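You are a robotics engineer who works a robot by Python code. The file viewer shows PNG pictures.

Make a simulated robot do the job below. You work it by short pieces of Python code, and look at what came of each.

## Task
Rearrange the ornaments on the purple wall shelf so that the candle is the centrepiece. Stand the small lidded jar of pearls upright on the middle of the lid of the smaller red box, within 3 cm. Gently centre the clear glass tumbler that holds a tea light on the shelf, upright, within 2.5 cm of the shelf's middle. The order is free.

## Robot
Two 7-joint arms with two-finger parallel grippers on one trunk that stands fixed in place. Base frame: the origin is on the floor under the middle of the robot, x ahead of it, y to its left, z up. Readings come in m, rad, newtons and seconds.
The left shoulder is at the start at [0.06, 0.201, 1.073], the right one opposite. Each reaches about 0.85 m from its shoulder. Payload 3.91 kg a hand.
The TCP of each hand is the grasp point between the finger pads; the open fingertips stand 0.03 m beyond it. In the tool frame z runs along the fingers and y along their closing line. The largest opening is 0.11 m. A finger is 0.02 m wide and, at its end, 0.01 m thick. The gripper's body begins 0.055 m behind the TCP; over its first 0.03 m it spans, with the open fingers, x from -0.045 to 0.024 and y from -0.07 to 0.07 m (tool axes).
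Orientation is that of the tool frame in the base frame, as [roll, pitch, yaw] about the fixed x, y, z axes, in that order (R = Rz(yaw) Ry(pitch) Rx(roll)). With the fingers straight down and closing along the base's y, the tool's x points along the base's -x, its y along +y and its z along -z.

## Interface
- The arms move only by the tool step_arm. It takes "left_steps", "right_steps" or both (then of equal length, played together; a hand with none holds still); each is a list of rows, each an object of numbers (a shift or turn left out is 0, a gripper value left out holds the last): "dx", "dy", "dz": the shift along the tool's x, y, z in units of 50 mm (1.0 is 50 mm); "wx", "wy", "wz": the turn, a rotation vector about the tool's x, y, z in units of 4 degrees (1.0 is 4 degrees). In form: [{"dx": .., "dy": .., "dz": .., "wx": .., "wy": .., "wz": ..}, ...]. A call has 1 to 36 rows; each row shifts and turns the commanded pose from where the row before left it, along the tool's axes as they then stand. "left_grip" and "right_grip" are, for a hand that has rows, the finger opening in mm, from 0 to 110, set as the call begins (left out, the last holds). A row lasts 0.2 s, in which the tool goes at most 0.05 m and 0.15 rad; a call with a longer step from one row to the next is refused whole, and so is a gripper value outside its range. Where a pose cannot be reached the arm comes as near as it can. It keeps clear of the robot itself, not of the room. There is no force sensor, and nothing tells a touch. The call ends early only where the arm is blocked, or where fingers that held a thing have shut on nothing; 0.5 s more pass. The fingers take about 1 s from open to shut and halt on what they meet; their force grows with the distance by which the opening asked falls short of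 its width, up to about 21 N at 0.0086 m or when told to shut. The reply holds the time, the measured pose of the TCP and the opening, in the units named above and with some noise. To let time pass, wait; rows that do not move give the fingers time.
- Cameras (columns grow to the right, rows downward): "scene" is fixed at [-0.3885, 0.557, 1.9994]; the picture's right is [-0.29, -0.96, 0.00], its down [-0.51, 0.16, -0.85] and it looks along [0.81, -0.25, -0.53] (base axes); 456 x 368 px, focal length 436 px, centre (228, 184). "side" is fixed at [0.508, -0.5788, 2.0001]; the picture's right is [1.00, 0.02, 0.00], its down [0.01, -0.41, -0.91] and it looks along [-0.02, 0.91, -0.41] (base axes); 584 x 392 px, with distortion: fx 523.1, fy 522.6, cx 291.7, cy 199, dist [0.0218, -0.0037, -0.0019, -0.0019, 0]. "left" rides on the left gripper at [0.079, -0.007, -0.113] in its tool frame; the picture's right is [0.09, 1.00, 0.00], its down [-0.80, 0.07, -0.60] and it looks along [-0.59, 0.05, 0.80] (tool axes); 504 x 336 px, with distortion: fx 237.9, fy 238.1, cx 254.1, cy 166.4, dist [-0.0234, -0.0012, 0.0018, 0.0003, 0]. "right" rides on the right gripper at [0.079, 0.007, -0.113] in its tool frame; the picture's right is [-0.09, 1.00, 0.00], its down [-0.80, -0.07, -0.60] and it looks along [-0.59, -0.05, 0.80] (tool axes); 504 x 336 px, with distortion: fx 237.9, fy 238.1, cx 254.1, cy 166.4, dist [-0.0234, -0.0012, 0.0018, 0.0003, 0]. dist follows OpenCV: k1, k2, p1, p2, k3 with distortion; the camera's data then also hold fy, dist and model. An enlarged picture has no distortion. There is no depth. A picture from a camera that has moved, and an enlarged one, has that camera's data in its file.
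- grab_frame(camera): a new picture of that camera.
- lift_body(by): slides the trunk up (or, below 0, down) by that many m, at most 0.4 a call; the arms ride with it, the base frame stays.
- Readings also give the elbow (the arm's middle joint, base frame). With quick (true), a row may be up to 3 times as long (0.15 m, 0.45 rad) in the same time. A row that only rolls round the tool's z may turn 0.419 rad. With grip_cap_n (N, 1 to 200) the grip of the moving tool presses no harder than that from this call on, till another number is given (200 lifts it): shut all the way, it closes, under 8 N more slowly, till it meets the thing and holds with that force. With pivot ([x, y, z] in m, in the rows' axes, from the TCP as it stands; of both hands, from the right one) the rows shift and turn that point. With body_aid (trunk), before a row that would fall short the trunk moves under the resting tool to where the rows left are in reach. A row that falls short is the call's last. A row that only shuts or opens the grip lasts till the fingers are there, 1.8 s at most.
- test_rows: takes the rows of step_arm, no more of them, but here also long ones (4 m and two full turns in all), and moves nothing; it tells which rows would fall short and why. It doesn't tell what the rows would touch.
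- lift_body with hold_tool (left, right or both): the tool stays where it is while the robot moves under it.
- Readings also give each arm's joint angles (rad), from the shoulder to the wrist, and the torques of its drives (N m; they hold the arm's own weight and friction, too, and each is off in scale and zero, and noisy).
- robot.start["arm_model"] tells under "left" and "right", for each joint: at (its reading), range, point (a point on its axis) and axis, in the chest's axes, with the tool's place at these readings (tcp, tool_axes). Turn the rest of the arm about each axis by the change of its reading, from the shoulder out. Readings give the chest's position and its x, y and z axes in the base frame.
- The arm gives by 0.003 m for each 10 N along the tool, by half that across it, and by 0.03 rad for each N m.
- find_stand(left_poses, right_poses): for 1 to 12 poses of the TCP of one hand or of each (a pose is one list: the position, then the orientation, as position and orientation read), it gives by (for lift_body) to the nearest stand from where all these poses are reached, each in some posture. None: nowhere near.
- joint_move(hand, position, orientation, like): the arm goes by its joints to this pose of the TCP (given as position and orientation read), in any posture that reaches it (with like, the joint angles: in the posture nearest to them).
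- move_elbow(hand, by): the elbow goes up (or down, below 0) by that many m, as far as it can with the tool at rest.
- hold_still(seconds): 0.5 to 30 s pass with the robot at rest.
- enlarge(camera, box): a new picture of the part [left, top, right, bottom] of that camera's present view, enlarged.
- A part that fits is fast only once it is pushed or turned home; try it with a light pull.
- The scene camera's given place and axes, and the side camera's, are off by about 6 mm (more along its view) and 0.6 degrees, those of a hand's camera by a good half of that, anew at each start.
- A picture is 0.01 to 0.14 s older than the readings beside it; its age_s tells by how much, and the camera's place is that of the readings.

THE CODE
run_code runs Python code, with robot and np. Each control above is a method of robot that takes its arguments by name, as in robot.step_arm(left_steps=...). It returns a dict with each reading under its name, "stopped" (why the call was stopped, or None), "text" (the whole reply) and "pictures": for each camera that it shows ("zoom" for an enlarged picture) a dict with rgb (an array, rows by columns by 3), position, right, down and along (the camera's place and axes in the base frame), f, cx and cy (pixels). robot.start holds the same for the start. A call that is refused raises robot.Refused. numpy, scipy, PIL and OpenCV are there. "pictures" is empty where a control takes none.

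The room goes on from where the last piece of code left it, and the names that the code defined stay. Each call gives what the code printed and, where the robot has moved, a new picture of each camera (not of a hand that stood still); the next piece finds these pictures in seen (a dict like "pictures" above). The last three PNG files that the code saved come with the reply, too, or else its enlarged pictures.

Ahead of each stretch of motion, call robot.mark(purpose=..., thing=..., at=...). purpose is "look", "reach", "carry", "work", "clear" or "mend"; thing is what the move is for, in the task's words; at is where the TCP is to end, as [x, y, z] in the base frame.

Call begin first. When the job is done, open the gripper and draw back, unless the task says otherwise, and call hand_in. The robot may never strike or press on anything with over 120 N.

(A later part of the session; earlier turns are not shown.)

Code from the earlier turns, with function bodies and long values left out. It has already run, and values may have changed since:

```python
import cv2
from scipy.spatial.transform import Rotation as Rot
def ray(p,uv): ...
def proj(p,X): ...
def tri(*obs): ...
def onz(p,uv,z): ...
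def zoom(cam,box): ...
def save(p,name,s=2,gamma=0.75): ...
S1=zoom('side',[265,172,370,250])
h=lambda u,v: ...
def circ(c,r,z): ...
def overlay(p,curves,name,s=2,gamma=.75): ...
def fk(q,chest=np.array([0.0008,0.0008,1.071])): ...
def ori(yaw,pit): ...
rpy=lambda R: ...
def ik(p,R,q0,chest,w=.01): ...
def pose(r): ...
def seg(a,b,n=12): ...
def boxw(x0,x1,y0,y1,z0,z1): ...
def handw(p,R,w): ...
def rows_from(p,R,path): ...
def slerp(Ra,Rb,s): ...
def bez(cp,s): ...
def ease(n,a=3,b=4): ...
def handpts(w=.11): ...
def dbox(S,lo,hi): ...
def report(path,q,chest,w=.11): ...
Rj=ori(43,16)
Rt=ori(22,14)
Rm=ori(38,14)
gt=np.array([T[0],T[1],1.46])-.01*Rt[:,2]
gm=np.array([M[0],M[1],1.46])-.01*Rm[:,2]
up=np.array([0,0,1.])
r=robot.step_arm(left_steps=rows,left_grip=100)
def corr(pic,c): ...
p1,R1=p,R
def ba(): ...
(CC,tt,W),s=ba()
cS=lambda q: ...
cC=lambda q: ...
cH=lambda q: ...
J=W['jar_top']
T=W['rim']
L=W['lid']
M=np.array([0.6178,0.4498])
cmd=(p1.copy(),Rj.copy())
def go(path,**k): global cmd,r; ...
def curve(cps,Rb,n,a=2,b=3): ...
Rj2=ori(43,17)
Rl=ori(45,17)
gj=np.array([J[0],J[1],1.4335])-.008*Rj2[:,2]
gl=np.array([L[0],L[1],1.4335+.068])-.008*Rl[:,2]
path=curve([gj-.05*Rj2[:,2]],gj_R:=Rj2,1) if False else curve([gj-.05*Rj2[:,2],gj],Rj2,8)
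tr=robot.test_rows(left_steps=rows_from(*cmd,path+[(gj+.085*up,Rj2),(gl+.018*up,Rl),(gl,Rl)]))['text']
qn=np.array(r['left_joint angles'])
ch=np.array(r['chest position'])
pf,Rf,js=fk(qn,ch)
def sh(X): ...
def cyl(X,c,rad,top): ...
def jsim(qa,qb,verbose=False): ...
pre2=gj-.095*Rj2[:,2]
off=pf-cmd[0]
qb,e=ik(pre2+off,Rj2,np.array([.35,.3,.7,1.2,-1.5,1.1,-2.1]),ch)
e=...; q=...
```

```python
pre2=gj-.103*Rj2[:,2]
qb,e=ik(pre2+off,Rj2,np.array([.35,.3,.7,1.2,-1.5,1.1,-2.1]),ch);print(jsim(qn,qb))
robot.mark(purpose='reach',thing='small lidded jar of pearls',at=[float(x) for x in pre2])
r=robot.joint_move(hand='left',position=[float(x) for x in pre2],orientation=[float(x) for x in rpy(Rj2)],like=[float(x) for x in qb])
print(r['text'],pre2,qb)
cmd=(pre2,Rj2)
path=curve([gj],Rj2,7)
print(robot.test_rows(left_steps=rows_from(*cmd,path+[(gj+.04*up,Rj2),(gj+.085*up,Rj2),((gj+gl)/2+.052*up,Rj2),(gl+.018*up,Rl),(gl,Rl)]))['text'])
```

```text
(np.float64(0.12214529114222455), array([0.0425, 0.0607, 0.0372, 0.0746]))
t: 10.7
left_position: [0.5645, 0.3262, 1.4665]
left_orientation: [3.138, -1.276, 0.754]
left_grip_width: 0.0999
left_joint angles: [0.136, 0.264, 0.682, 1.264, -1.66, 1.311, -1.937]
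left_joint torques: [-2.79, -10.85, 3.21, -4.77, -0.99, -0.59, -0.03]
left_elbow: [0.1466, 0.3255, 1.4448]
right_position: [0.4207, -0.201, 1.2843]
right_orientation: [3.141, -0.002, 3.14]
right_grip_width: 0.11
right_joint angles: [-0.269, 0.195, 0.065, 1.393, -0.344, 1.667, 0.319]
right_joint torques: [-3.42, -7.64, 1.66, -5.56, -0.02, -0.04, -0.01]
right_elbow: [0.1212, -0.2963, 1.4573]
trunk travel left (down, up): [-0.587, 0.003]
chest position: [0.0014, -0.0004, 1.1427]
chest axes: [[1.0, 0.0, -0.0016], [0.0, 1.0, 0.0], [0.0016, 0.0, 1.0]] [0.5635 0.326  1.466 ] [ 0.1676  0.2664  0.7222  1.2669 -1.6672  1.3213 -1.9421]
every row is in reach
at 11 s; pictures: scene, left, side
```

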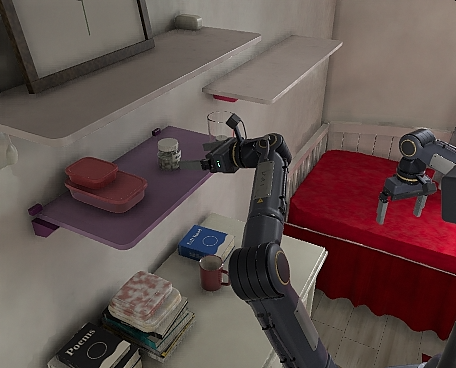

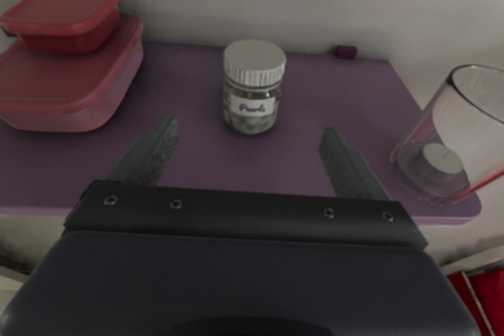

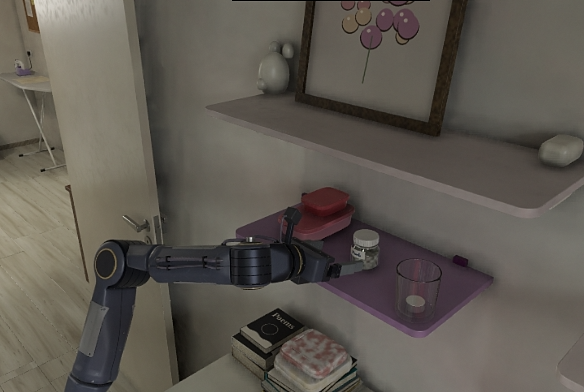

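```python
robot.mark(purpose='reach',thing='small lidded jar of pearls',at=[float(x) for x in gj])
go(path)
p,R=pose(r)
A=zoom('side',[300,195,420,285]);B=zoom('scene',[135,108,235,188]);Hh=zoom('left',[100,30,400,230])
cs=handw(p,R,.1)[:2]+[circ(J,.0265,J[2])]
overlay(cS(A),cs,'a.png',gamma=.6);overlay(cC(B),cs,'b.png',gamma=.6);overlay(cH(Hh),cs,'c.png',gamma=.7)
```

```text
stopped None t 13.0 pos [0.6338 0.393  1.4358] err [-0.0017 -0.0001 -0.    ] rot err [ 0.0003 -0.001  -0.    ] grip 0.0999
q [0.216, 0.421, 0.611, 1.077, -1.688, 1.126, -2.002] tau [-4.55, -13.26, 3.38, -5.1, -1.02, -0.49, -0.11] elbow [0.1956, 0.3336, 1.4231] chest [0.0015, -0.0001, 1.1426]
at 13 s; pictures: scene, left, side, a.png, b.png, c.png
```

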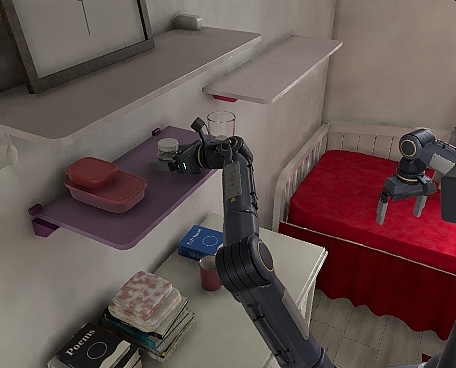

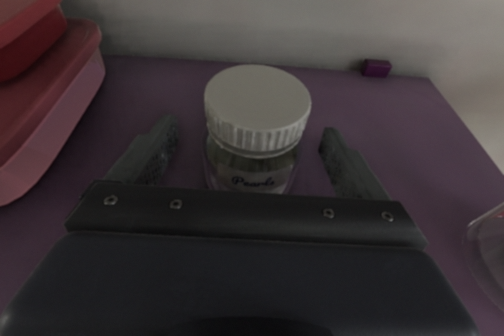

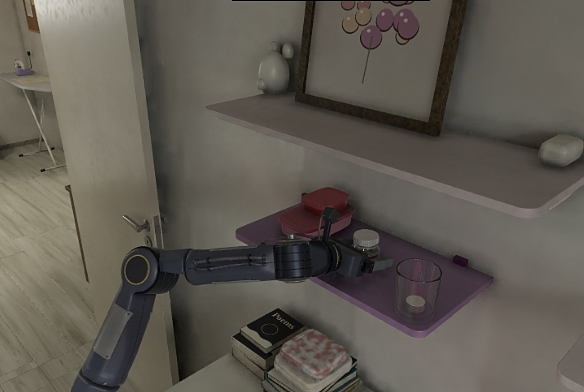

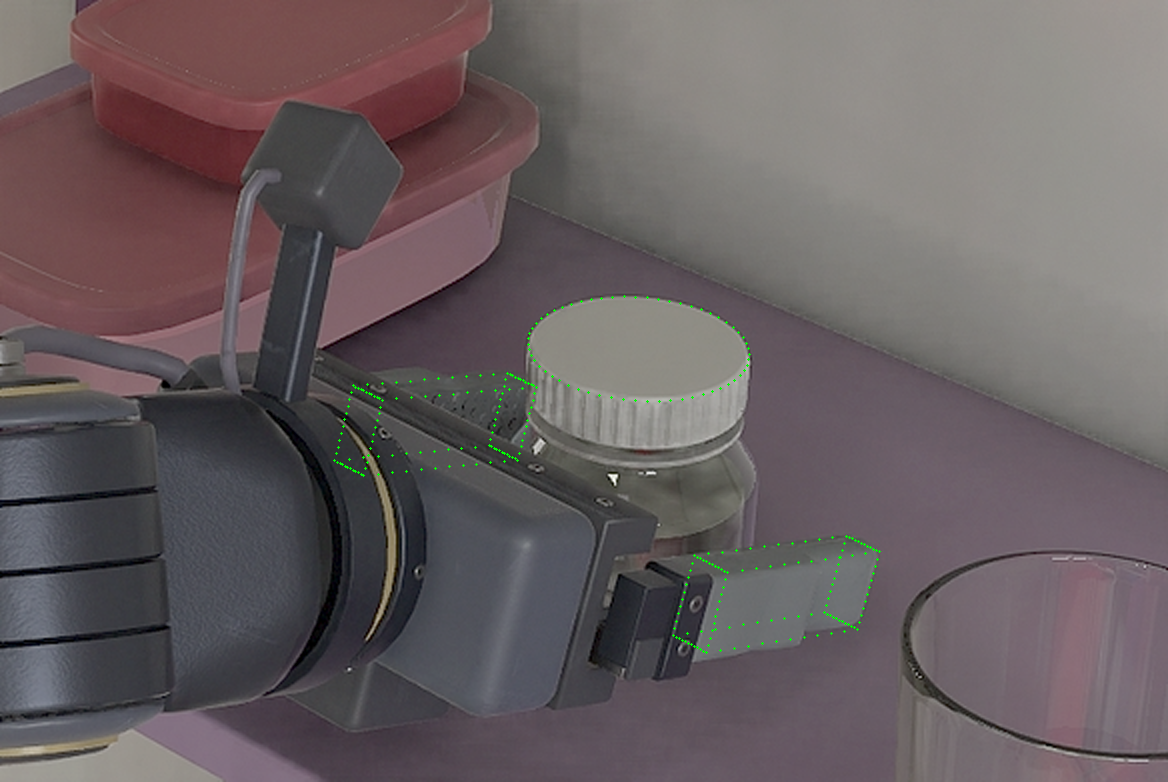

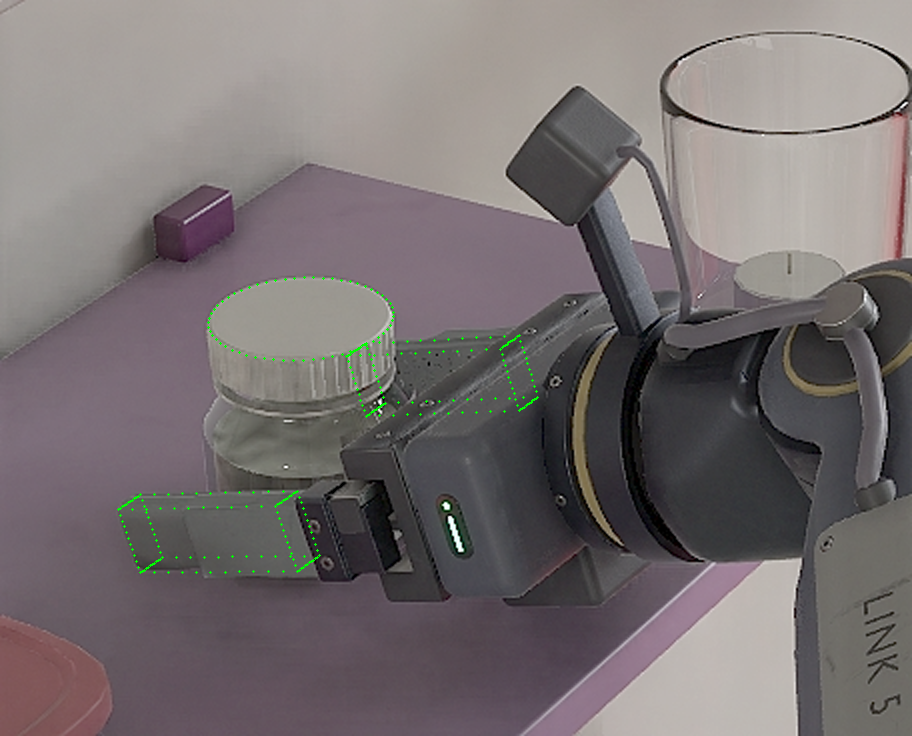

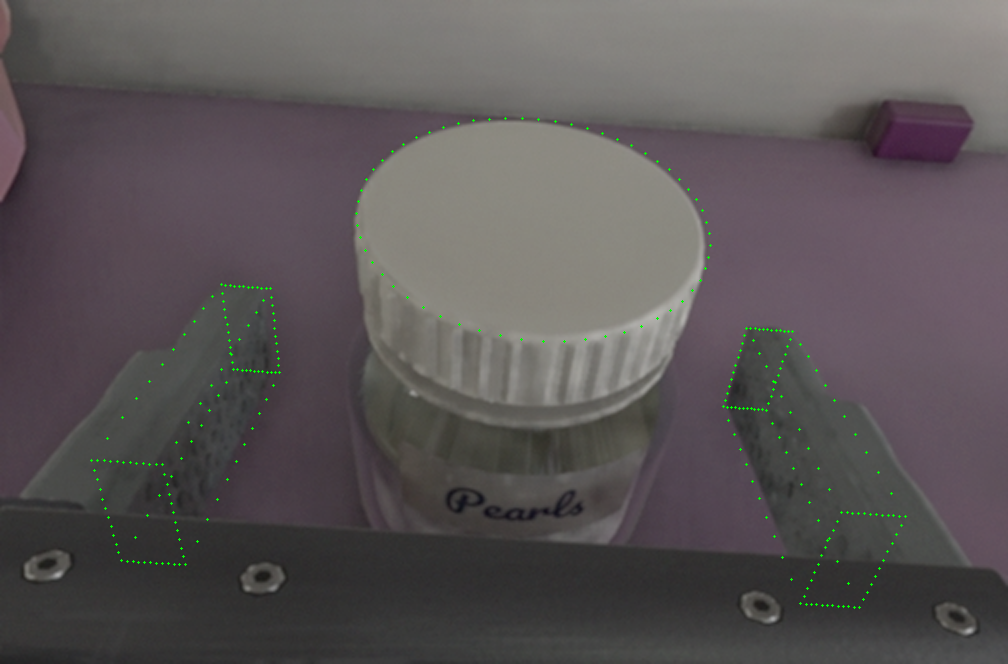

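```python
go([cmd],left_grip=0,grip_cap_n=18)
above=gl+.016*up
dl=above-gj;dl[2]=0
path=curve([gj+.085*up,gj+.095*up,gj+.5*dl+.088*up,above],Rl,14,3,4)
for pp,RR in path: print(sh(pp)[0],'jar bottom',round(pp[2]-gj[2]+1.406,4),'camtop',round((pp+RR@[.103,0,-.127])[2],4))
print(sh(L),robot.test_rows(left_steps=rows_from(*cmd,path+[(gl,Rl)]))['text'])
```

```text
stopped None t 14.8 pos [0.6351 0.3922 1.435 ] err [-0.0004 -0.0009 -0.0008] rot err [-0.0027  0.0058 -0.0012] grip 0.0614
q [0.213, 0.424, 0.611, 1.068, -1.682, 1.129, -2.012] tau [-4.35, -13.64, 3.42, -5.04, -1.14, -0.7, -0.04] elbow [0.1932, 0.3344, 1.4204] chest [0.0015, -0.0001, 1.1426]
[-0.0526  0.1044  1.4424] jar bottom 1.4126 camtop 1.5781
[-0.0525  0.1045  1.4556] jar bottom 1.4258 camtop 1.5913
[-0.0516  0.1049  1.4754] jar bottom 1.4456 camtop 1.6111
[-0.0452  0.1076  1.5007] jar bottom 1.4709 camtop 1.6363
[-0.0265  0.1156  1.5167] jar bottom 1.4869 camtop 1.6523
[-0.0029  0.1258  1.5222] jar bottom 1.4923 camtop 1.6578
[0.0214 0.1363 1.5237] jar bottom 1.4938 camtop 1.6593
[0.0456 0.1467 1.5237] jar bottom 1.4938 camtop 1.6593
[0.0699 0.1571 1.523 ] jar bottom 1.4931 camtop 1.6586
[0.0941 0.1676 1.522 ] jar bottom 1.4921 camtop 1.6576
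[0.1135 0.1759 1.5211] jar bottom 1.4913 camtop 1.6567
[0.128  0.1822 1.5205] jar bottom 1.4906 camtop 1.6561
[0.1377 0.1864 1.52  ] jar bottom 1.4902 camtop 1.6557
[0.1426 0.1884 1.5198] jar bottom 1.49 camtop 1.6555
[[0.1426 0.1961 1.476 ]] every row is in reach
at 15 s; pictures: scene, left, side
```

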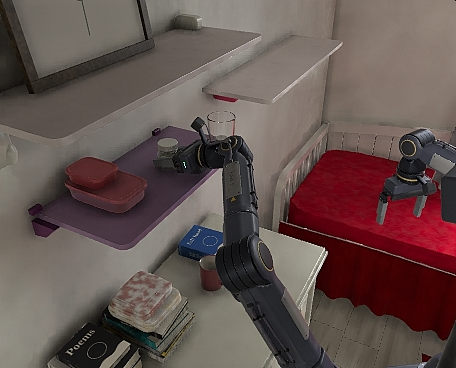

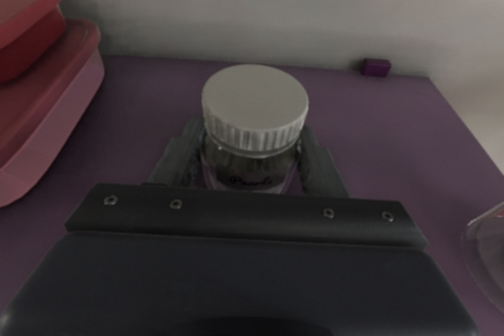

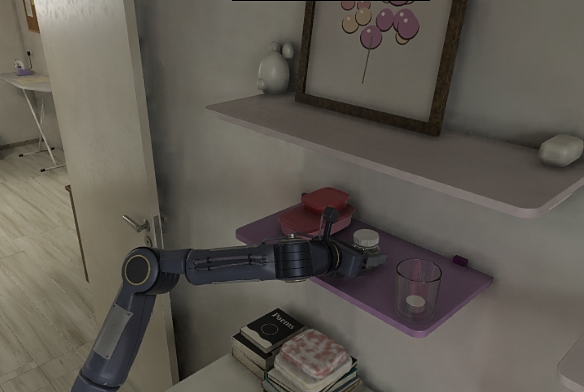

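```python
Hg=zoom('left',[100,30,400,230]);pg,Rg=pose(r)
robot.mark(purpose='carry',thing='small lidded jar of pearls',at=[float(x) for x in gl])
go(path)
p,R=pose(r)
A=zoom('side',[265,150,385,240]);B=zoom('scene',[45,120,145,205]);Hh=zoom('left',[100,30,400,230])
jc=p+R@Rj2.T@(np.array([J[0],J[1],J[2]])-gj)
cs=[circ(jc,.0265,jc[2]),circ(jc,.028,jc[2]-.0706)]
overlay(cS(A),cs,'a.png',gamma=.6);overlay(cC(B),cs,'b.png',gamma=.6);overlay(cH(Hh),cs,'c.png',gamma=.7)
print(jc)
```

```text
stopped None t 18.1 pos [0.5567 0.5905 1.5194] err [-0.0002 -0.0001 -0.0004] rot err [-0.0033  0.0039 -0.0039] grip 0.0614
q [0.576, 0.37, 0.719, 0.639, -1.274, 0.974, -2.651] tau [-3.92, -15.96, 2.8, -4.39, -0.69, -1.32, -0.01] elbow [0.1654, 0.3709, 1.4154] chest [0.0023, 0.0007, 1.1424]
[0.5623 0.596  1.5601]
at 18 s; pictures: scene, left, side, a.png, b.png, c.png
```

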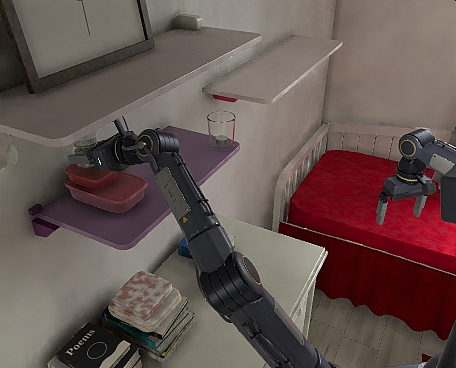

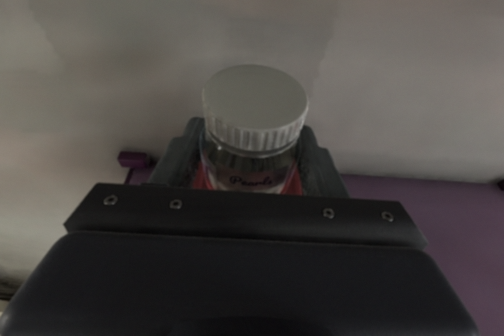

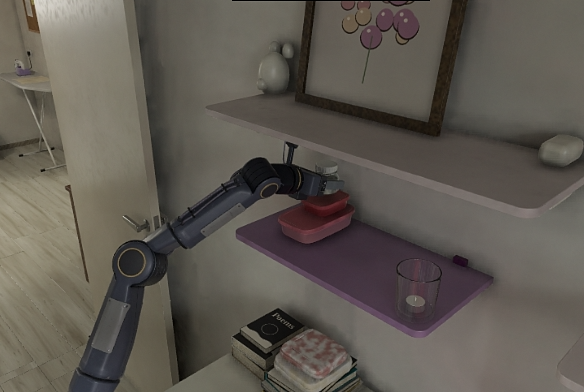

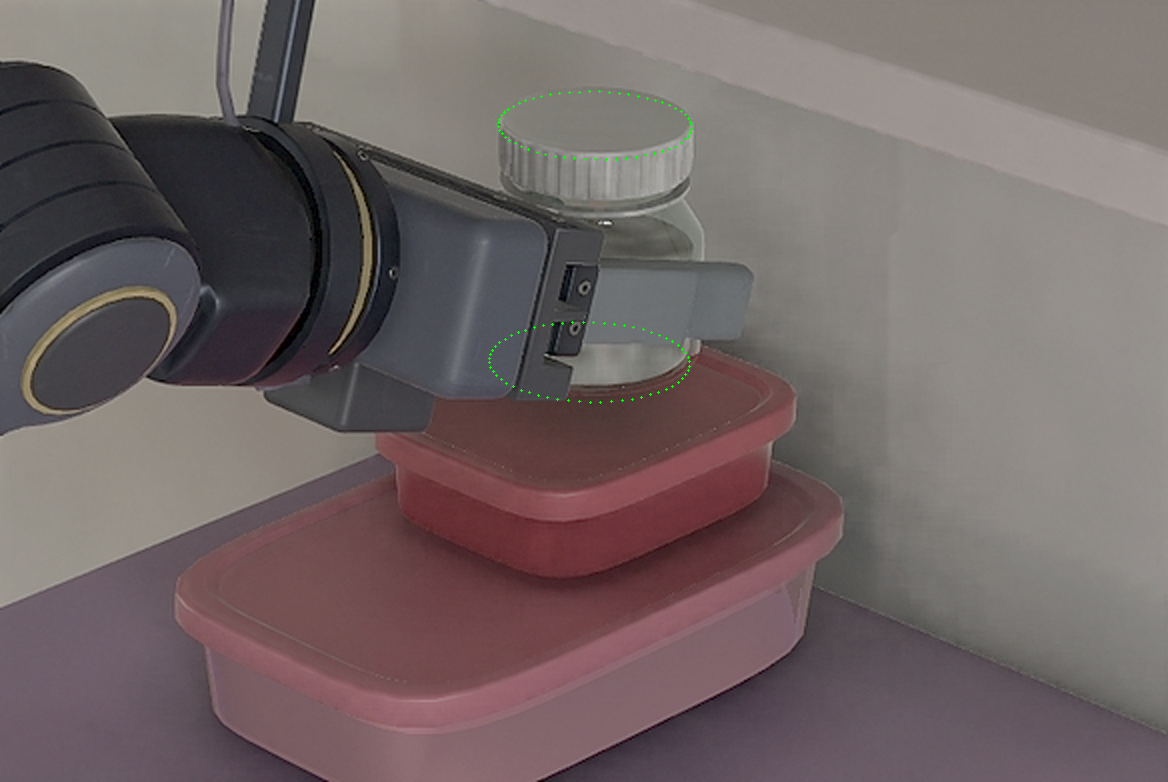

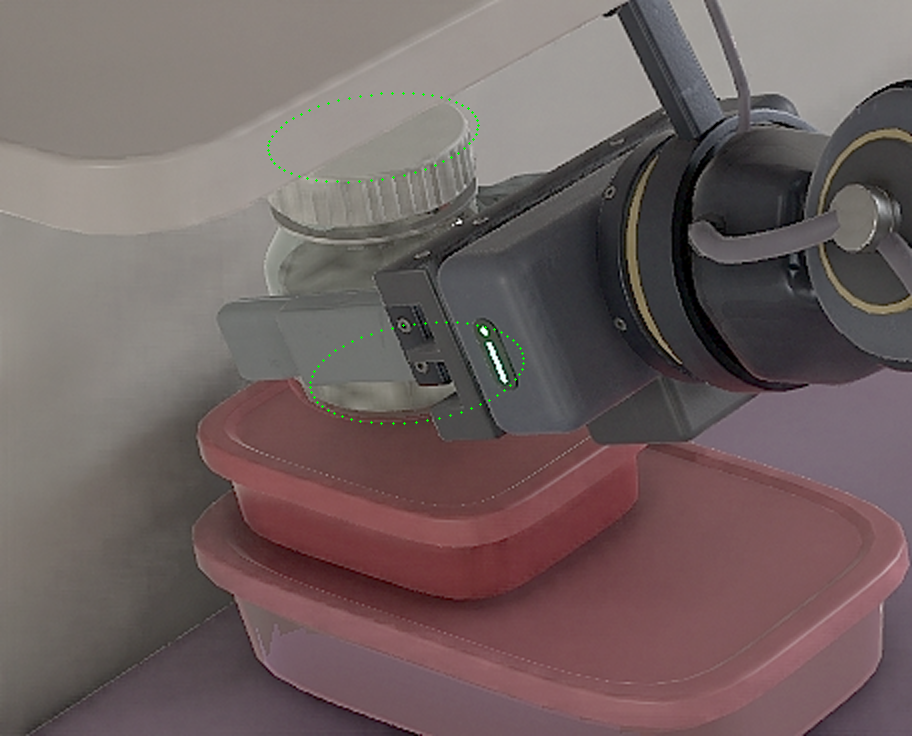

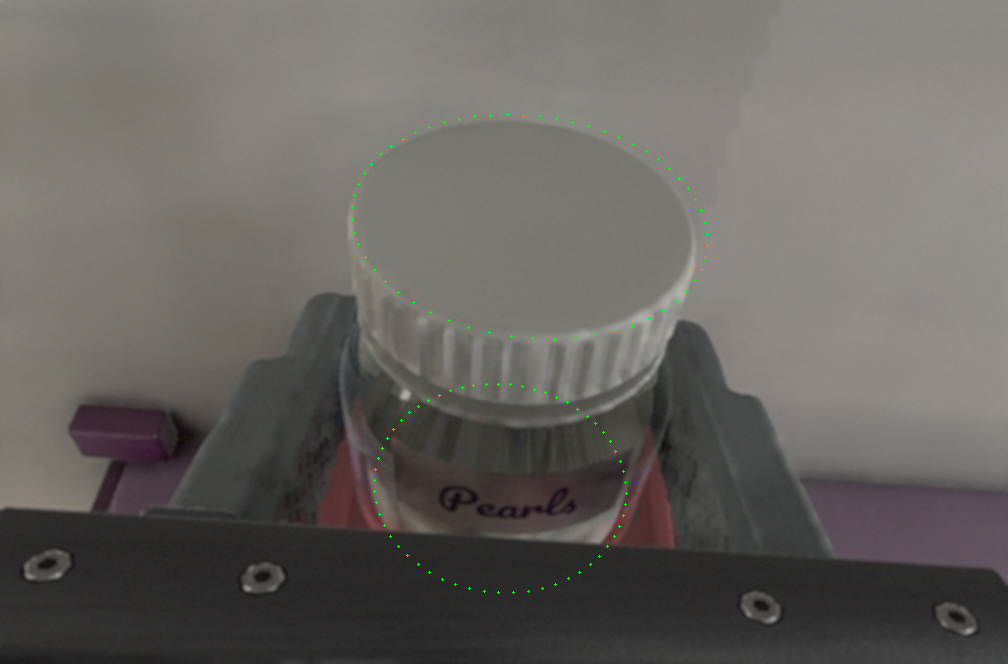

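```python
gl2=gl-.0015*up
robot.mark(purpose='carry',thing='small lidded jar of pearls',at=[float(x) for x in gl2])
A0,B0,Hh0=A,B,Hh
go(curve([gl2],Rl,6,1,4))
p,R=pose(r)
A=zoom('side',[265,150,385,240]);B=zoom('scene',[45,120,145,205]);Hh=zoom('left',[100,30,400,230])
save(A,'a.png',gamma=.6);save(B,'b.png',gamma=.6);save(Hh,'c.png',gamma=.7)
def shift(a,b,box,m=45):
    g=lambda x:cv2.GaussianBlur(cv2.cvtColor(x['rgb'],cv2.COLOR_RGB2GRAY).astype(np.float32),(0,0),.8)
    l,t,rr,bb=[v//2 for v in box];tp=g(a)[t:bb,l:rr];l0,t0=max(0,l-m),max(0,t-m)
    c=cv2.matchTemplate(g(b)[t0:bb+m,l0:rr+m],tp,cv2.TM_CCOEFF_NORMED);y,x=np.unravel_index(c.argmax(),c.shape)
    sub=lambda u,v,w:.5*(u-w)/(u-2*v+w)
    return round(x+l0-l+sub(*c[y,x-1:x+2]),2),round(y+t0-t+sub(*c[y-1:y+2,x]),2),round(float(c.max()),3)
print('jar lid',shift(A0,A,(520,130,690,215)),'finger',shift(A0,A,(555,260,660,335)),'box',shift(A0,A,(420,480,760,580)),'hand cam',shift(Hh0,Hh,(380,280,680,530)))
print('expected',np.diff(proj(cS(A),[jc,jc-.0175*up]),axis=0))
```

```text
stopped None t 19.7 pos [0.556  0.5899 1.5074] err [-0.0009 -0.0007  0.0051] rot err [-0.001  -0.0037 -0.0055] grip 0.0618
q [0.661, 0.346, 0.773, 0.742, -1.3, 0.929, -2.578] tau [-1.74, -9.18, 1.59, -1.67, 0.22, 1.05, -0.19] elbow [0.1529, 0.3765, 1.4152] chest [0.0013, 0.0005, 1.1437]
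jar lid (np.float64(-2.44), np.float64(21.79), 0.945) finger (np.float64(-2.12), np.float64(23.07), 0.988) box (np.float64(-0.29), np.float64(0.15), 0.989) hand cam (np.float64(-0.08), np.float64(-0.33), 0.987)
expected [[-0.7222 29.7855]]
at 20 s; pictures: scene, left, side, a.png, b.png, c.png
```

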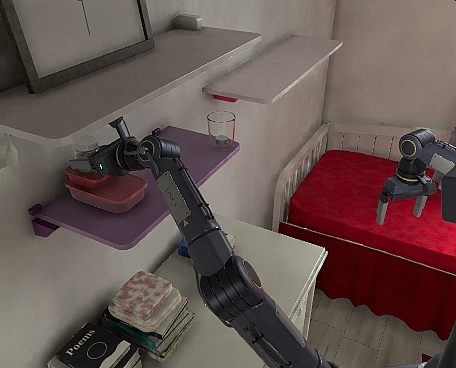

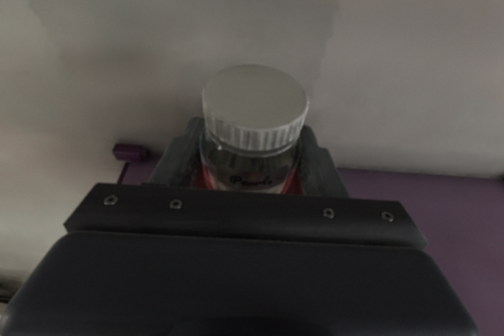

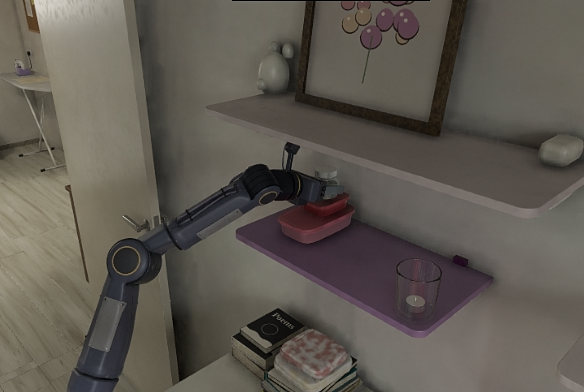

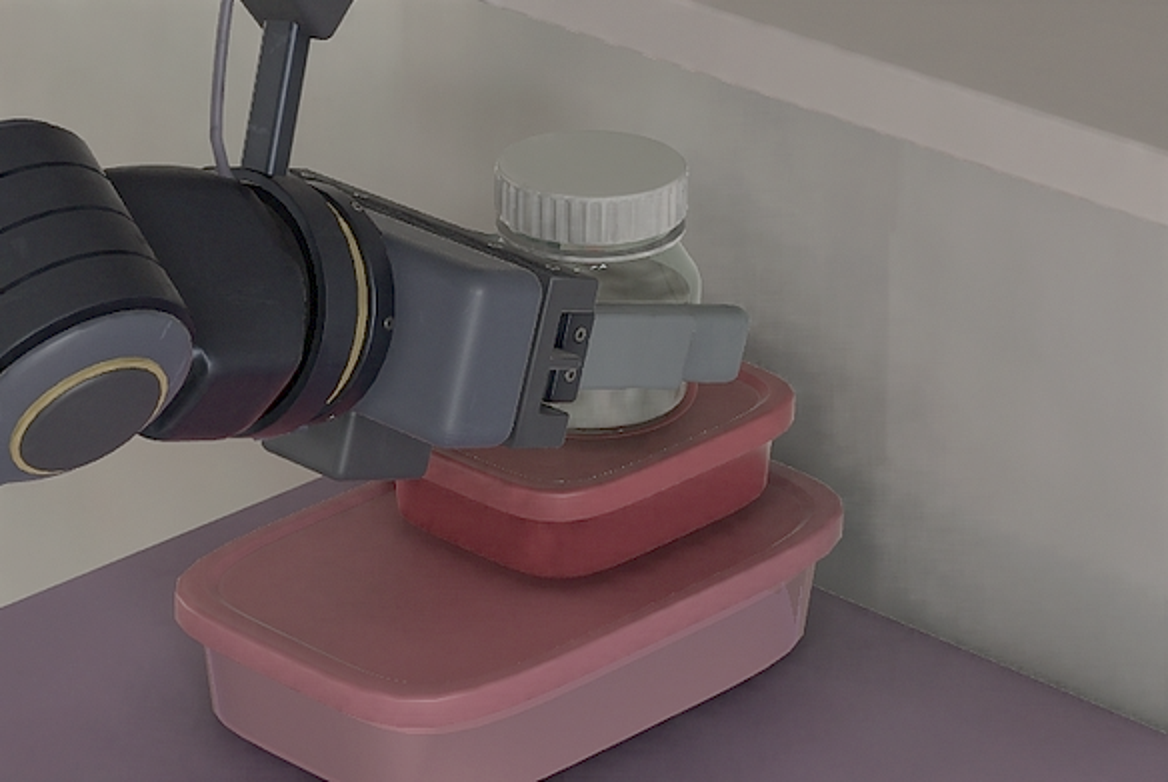

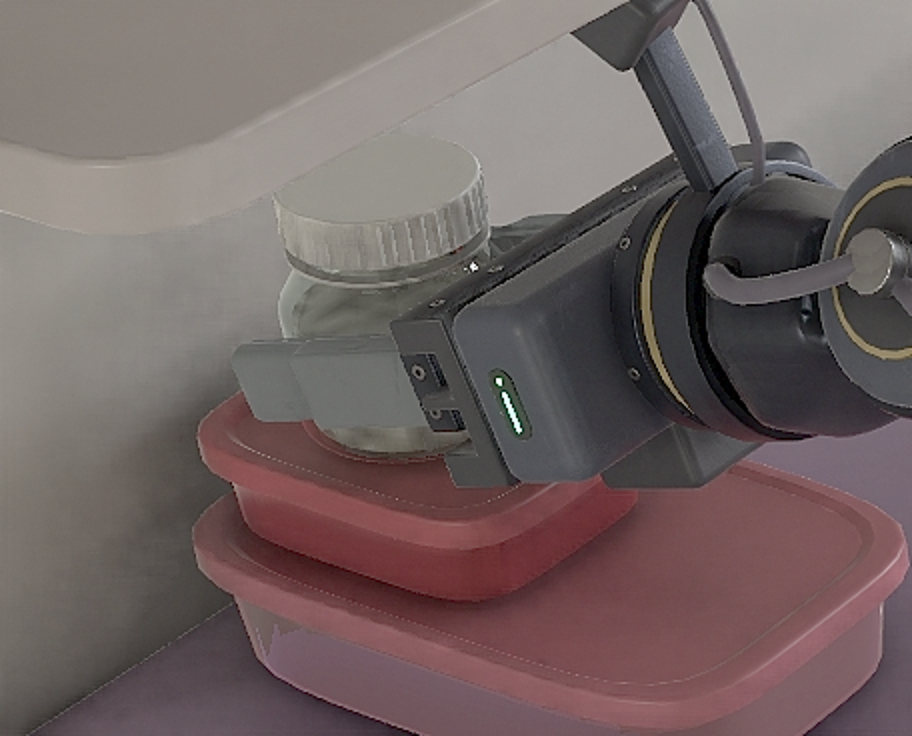

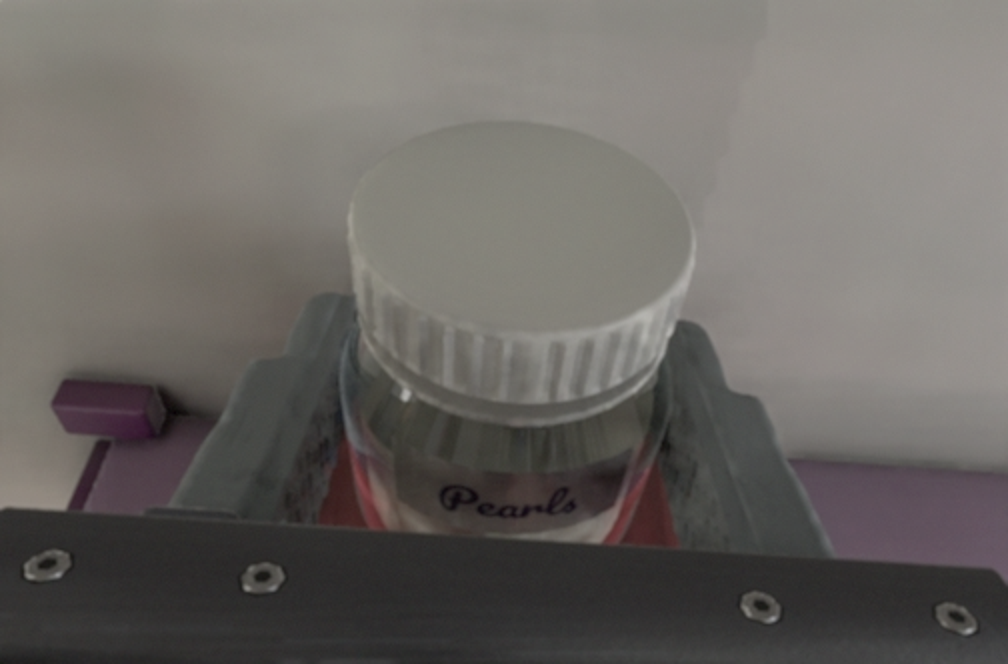

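```python
rel=gl2+.004*up
robot.mark(purpose='clear',thing='small lidded jar of pearls',at=[float(x) for x in rel])
go([(rel,Rl)]*3,left_grip=110)
print('large box lid edge',sh([onz(cS(S1),h(*u),1.448) for u in [(560,570),(930,383),(230,494),(420,579)]]))
Rt=ori(32,14);Rm=ori(46,14)
gt=np.array([T[0],T[1],1.458])-.008*Rt[:,2]
gm=np.array([M[0],M[1],1.458])-.008*Rm[:,2]
pret=gt-.10*Rt[:,2]
n45=ori(45,0)[:,2]
path=curve([rel-.13*n45+.01*up,rel-.22*n45+.01*up,pret-.13*Rt[:,2],pret],Rt,17,3,3)
for pp,RR in path:
    X=pp+handpts(.11)@RR.T;S=sh(X)
    print(sh(pp)[0],'jar %.3f tum %.3f small %.3f large %.3f upper %.3f shelf %.3f'%(cyl(X,L,.031,1.548),cyl(X,T,.04,1.498),dbox(S,[.1,.14,1.44],[.185,.25,1.477]),dbox(S,[.08,.07,1.4],[.2,.26,1.449]),dbox(S,[-.42,0,1.672],[.39,.27,1.695]),dbox(S,[-.272,0,1.388],[.272,.27,1.406])))
print(robot.test_rows(left_steps=rows_from(*cmd,path+[((pret+gt)/2,Rt),(gt,Rt),(gt+.02*up,Rt)]+[(gt+(gm-gt)*s+.02*up,slerp(Rt,Rm,s)) for s in (.2,.4,.6,.8,1)]+[(gm,Rm)]))['text'])
```

```text
stopped None t 20.9 pos [0.5563 0.5904 1.5047] err [-0.0006 -0.0002 -0.0016] rot err [-0.0046 -0.0002 -0.0015] grip 0.1101
q [0.656, 0.351, 0.771, 0.73, -1.295, 0.937, -2.588] tau [-3.23, -15.13, 3.04, -4.14, -0.5, -1.08, -0.05] elbow [0.1511, 0.3763, 1.4155] chest [0.0014, 0.001, 1.1436]
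large box lid edge [[0.0788 0.0943 1.448 ]
 [0.0843 0.2292 1.448 ]
 [0.1588 0.0664 1.448 ]
 [0.0977 0.0685 1.448 ]]
[0.1426 0.1789 1.5071] jar 0.024 tum 0.260 small 0.017 large 0.033 upper 0.024 shelf 0.076
[0.1424 0.1597 1.5084] jar 0.024 tum 0.260 small 0.018 large 0.034 upper 0.023 shelf 0.077
[0.1408 0.1311 1.5102] jar 0.030 tum 0.259 small 0.018 large 0.036 upper 0.021 shelf 0.078
[0.1344 0.0933 1.5121] jar 0.052 tum 0.253 small 0.025 large 0.045 upper 0.022 shelf 0.080
[0.1213 0.0574 1.5134] jar 0.078 tum 0.238 small 0.056 large 0.046 upper 0.031 shelf 0.082
[0.1015 0.0246 1.514 ] jar 0.105 tum 0.216 small 0.086 large 0.049 upper 0.049 shelf 0.090
[ 0.0763 -0.0043  1.5141] jar 0.132 tum 0.193 small 0.113 large 0.063 upper 0.074 shelf 0.090
[ 0.0474 -0.0295  1.5136] jar 0.158 tum 0.169 small 0.136 large 0.081 upper 0.097 shelf 0.090
[ 0.0158 -0.0511  1.5127] jar 0.186 tum 0.146 small 0.157 large 0.098 upper 0.118 shelf 0.091
[-0.018  -0.0693  1.5113] jar 0.214 tum 0.125 small 0.181 large 0.118 upper 0.136 shelf 0.094
[-0.0534 -0.0839  1.5094] jar 0.242 tum 0.109 small 0.206 large 0.143 upper 0.151 shelf 0.098
[-0.0901 -0.0944  1.5067] jar 0.269 tum 0.097 small 0.232 large 0.170 upper 0.161 shelf 0.101
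[-0.128  -0.0992  1.5029] jar 0.296 tum 0.090 small 0.258 large 0.198 upper 0.167 shelf 0.100
[-0.1654 -0.0945  1.4972] jar 0.317 tum 0.081 small 0.280 large 0.224 upper 0.164 shelf 0.092
[-0.1893 -0.0802  1.4912] jar 0.325 tum 0.070 small 0.288 large 0.236 upper 0.152 shelf 0.079
[-0.1994 -0.0647  1.4865] jar 0.323 tum 0.059 small 0.287 large 0.238 upper 0.140 shelf 0.068
[-0.2022 -0.0559  1.4841] jar 0.320 tum 0.052 small 0.285 large 0.237 upper 0.133 shelf 0.063
every row is in reach
at 21 s; pictures: scene, left, side
```

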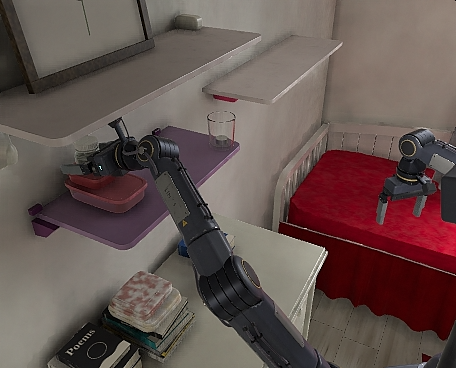

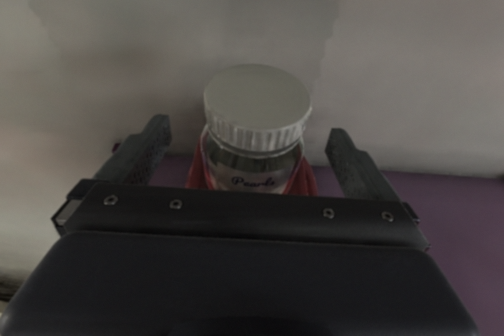

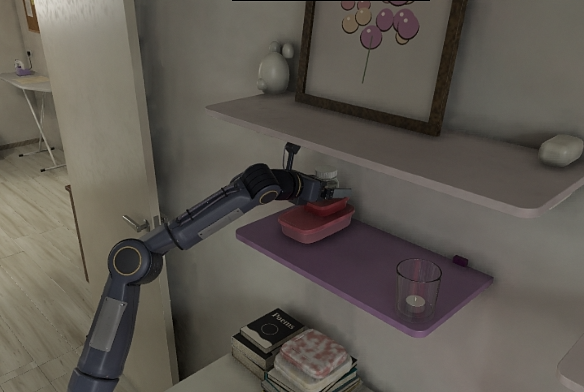

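```python
pret=gt-.09*Rt[:,2]
sdir=np.array([-1,1,0])/2**.5
path=curve([rel-.14*n45+.01*up,rel-.17*n45+.01*up,pret-.08*Rt[:,2]+.01*sdir,pret],Rt,16,3,3)
q=np.array(r['left_joint angles'])
for pp,RR in path:
    X=pp+handpts(.11)@RR.T;q,e=ik(pp+off,RR,q,ch)
    print(sh(pp)[0],'jar %.3f tum %.3f'%(cyl(X,L,.031,1.548),cyl(X,T,.04,1.498)),np.round(q,2))
ok=min(min(cyl(pp+handpts(.11)@RR.T,L,.031,1.548),cyl(pp+handpts(.11)@RR.T,T,.04,1.498)) for pp,RR in path)>.02
tr=robot.test_rows(left_steps=rows_from(*cmd,path+[((pret+gt)/2,Rt),(gt,Rt),(gt+.02*up,Rt)]+[(gt+(gm-gt)*s+.02*up,slerp(Rt,Rm,s)) for s in (.2,.4,.6,.8,1)]+[(gm,Rm)]))['text'];print(tr,ok)
if ok and tr.startswith('every row'):
    robot.mark(purpose='reach',thing='clear glass tumbler that holds a tea light',at=[float(x) for x in pret])
    go(path)
    p,R=pose(r)
    A=zoom('side',[265,150,385,240]);B=zoom('scene',[45,120,145,205]);Hh=zoom('left',[100,10,400,210])
    cs=[circ(L,.0265,1.5475),circ(L,.028,1.477)]
    overlay(cS(A),cs,'a.png',gamma=.6);overlay(cC(B),cs,'b.png',gamma=.6);overlay(cH(Hh),[circ(T,.04,T[2]),circ(T,.0365,1.406),circ(T,.018,1.4316)],'c.png',gamma=.7)
```

```text
[0.1426 0.1789 1.507 ] jar 0.024 tum 0.260 [ 0.68  0.32  0.77  0.78 -1.28  0.93 -2.57]
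[0.1424 0.1597 1.5083] jar 0.024 tum 0.260 [ 0.73  0.25  0.77  0.88 -1.24  0.9  -2.53]
[0.1408 0.1311 1.5101] jar 0.030 tum 0.259 [ 0.79  0.14  0.77  1.   -1.17  0.87 -2.49]
[0.1329 0.0937 1.5119] jar 0.050 tum 0.252 [ 0.82  0.02  0.75  1.14 -1.1   0.83 -2.46]
[0.1151 0.0598 1.5125] jar 0.074 tum 0.232 [ 0.8  -0.06  0.76  1.24 -1.09  0.83 -2.4 ]
[0.0893 0.0316 1.512 ] jar 0.097 tum 0.204 [ 0.78 -0.1   0.81  1.3  -1.14  0.88 -2.32]
[0.0588 0.0084 1.5107] jar 0.120 tum 0.174 [ 0.75 -0.08  0.9   1.34 -1.23  0.96 -2.23]
[ 0.0258 -0.0111  1.5088] jar 0.145 tum 0.143 [ 0.67 -0.02  1.    1.35 -1.37  1.08 -2.14]
[-0.0087 -0.0278  1.5066] jar 0.172 tum 0.114 [ 0.54  0.08  1.05  1.34 -1.52  1.22 -2.07]
[-0.0442 -0.042   1.504 ] jar 0.201 tum 0.088 [ 0.37  0.19  1.06  1.32 -1.65  1.34 -2.03]
[-0.0806 -0.0538  1.5009] jar 0.231 tum 0.068 [ 0.22  0.29  1.04  1.27 -1.76  1.43 -2.  ]
[-0.1177 -0.0626  1.4973] jar 0.261 tum 0.057 [ 0.09  0.4   1.01  1.21 -1.85  1.49 -1.99]
[-0.1555 -0.0668  1.4927] jar 0.291 tum 0.054 [-0.02  0.5   0.97  1.13 -1.92  1.51 -2.  ]
[-0.1836 -0.0636  1.4881] jar 0.310 tum 0.053 [-0.09  0.57  0.95  1.05 -1.97  1.5  -2.01]
[-0.1996 -0.0544  1.484 ] jar 0.317 tum 0.049 [-0.11  0.62  0.93  0.99 -2.    1.48 -2.03]
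[-0.2044 -0.0464  1.4817] jar 0.317 tum 0.044 [-0.11  0.64  0.93  0.97 -2.    1.46 -2.04]
every row is in reach True
stopped None t 24.7 pos [0.6343 0.1763 1.4837] err [-0.0019 -0.0028  0.002 ] rot err [ 0.0012  0.0025 -0.0022] grip 0.1101
q [-0.106, 0.661, 0.984, 0.955, -2.049, 1.485, -2.053] tau [-4.25, -14.46, 3.68, -3.11, -1.07, -0.72, -0.02] elbow [0.2651, 0.2725, 1.3998] chest [0.0017, 0.0, 1.1436]
at 25 s; pictures: scene, left, side, a.png, b.png, c.png
```

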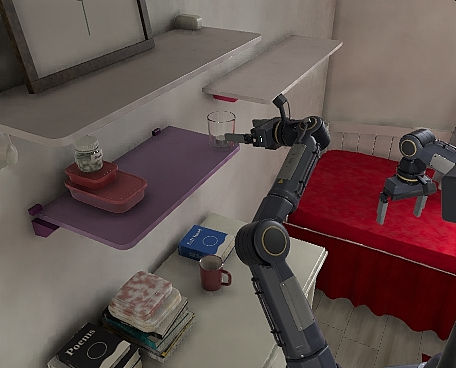

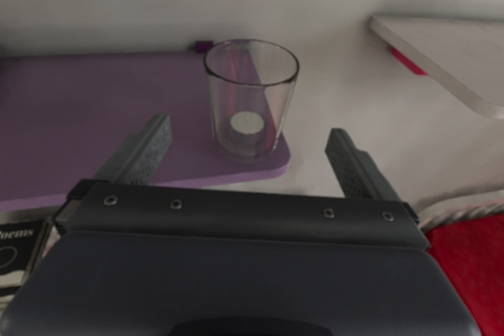

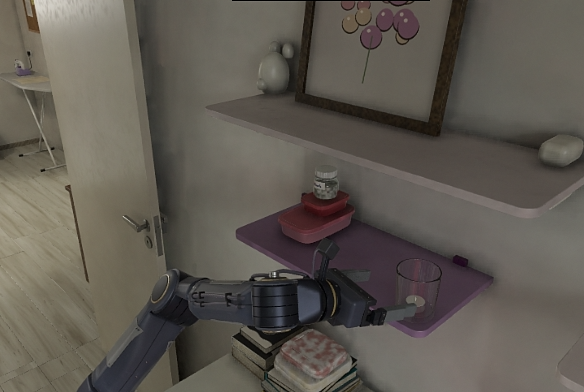

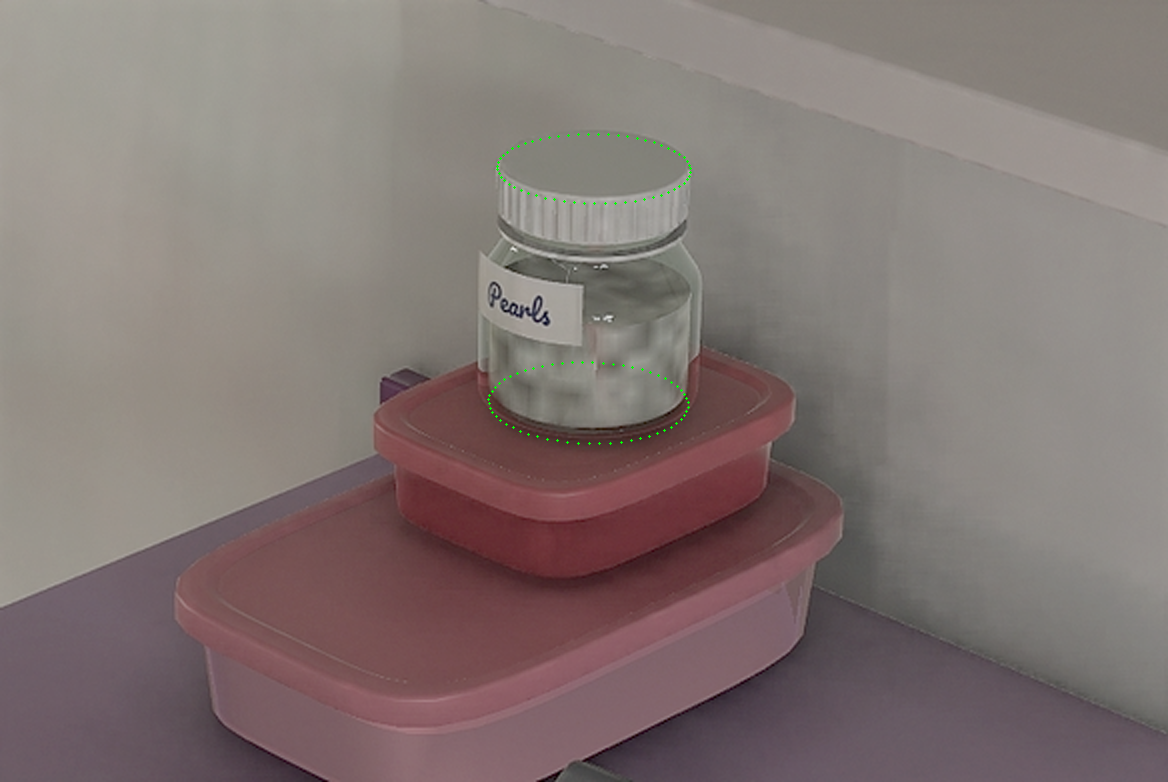

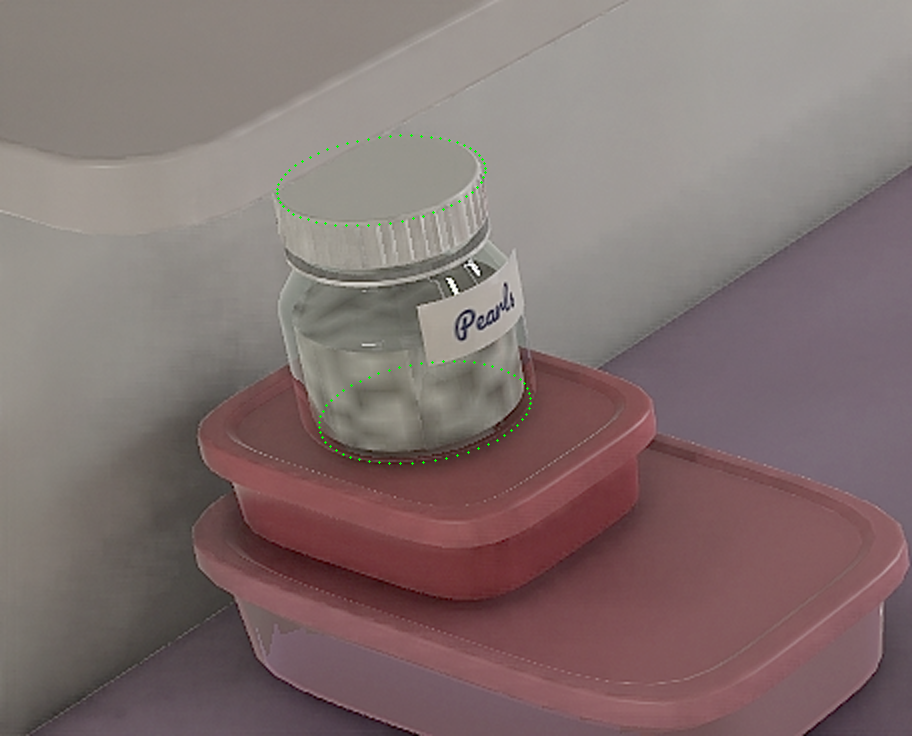

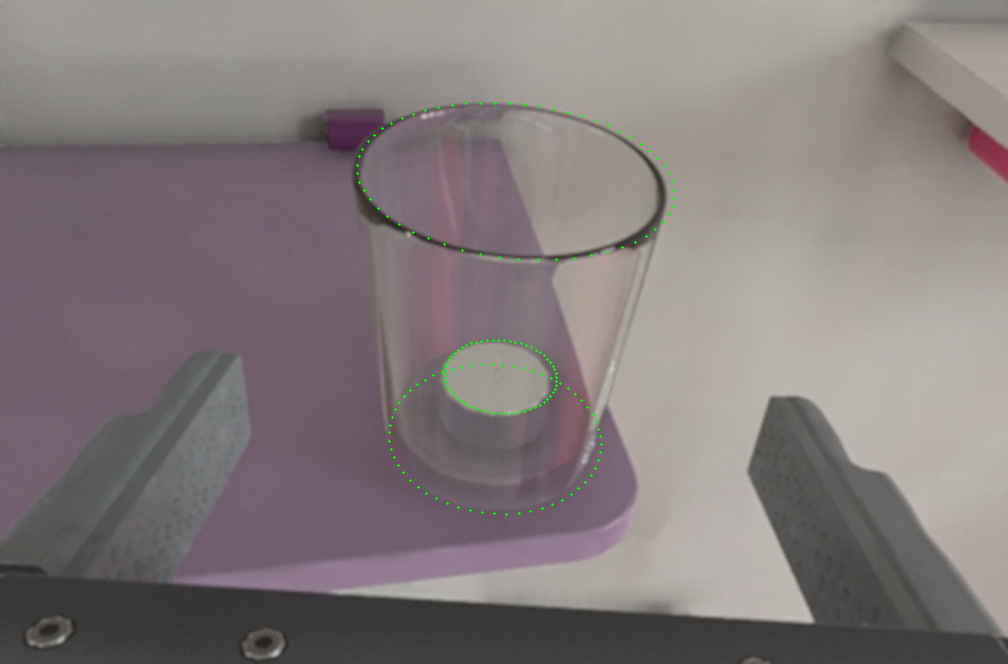

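```python
gt2=gt-.0015*Rt[:,1]
robot.mark(purpose='reach',thing='clear glass tumbler that holds a tea light',at=[float(x) for x in gt2])
go(curve([gt2],Rt,7))
p,R=pose(r)
if r['stopped'] is None and np.linalg.norm(p-gt2)<.005:
    go([cmd],left_grip=0,grip_cap_n=14)
p,R=pose(r);tauG=np.array(r['left_joint torques'])
At=zoom('side',[340,235,470,335]);Bt=zoom('scene',[180,90,280,170]);Ht=zoom('left',[100,10,400,210])
cs=[circ(T,.04,T[2]),circ(T,.0365,1.406)]
overlay(cS(At),cs,'a.png',gamma=.6);overlay(cC(Bt),cs,'b.png',gamma=.6);overlay(cH(Ht),cs,'c.png',gamma=.7)
```

```text
stopped None t 27.4 pos [0.7092 0.2261 1.4597] err [-0.0003 -0.0006 -0.0002] rot err [-0.0003  0.0027 -0.0011] grip 0.1101
q [-0.072, 0.792, 0.956, 0.717, -2.084, 1.29, -2.155] tau [-5.28, -16.92, 2.79, -3.12, -0.96, -0.72, -0.08] elbow [0.2977, 0.266, 1.3701] chest [0.0035, 0.0, 1.1423]
stopped None t 29.1 pos [0.7096 0.2265 1.4597] err [ 0.0001 -0.0002 -0.0002] rot err [-0.0022  0.0027 -0.0001] grip 0.0767
q [-0.072, 0.792, 0.955, 0.717, -2.082, 1.288, -2.152] tau [-5.16, -17.43, 3.21, -2.73, -1.09, -0.63, -0.1] elbow [0.2977, 0.266, 1.3701] chest [0.0037, -0.0001, 1.1424]
at 29 s; pictures: scene, left, side, a.png, b.png, c.png
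```

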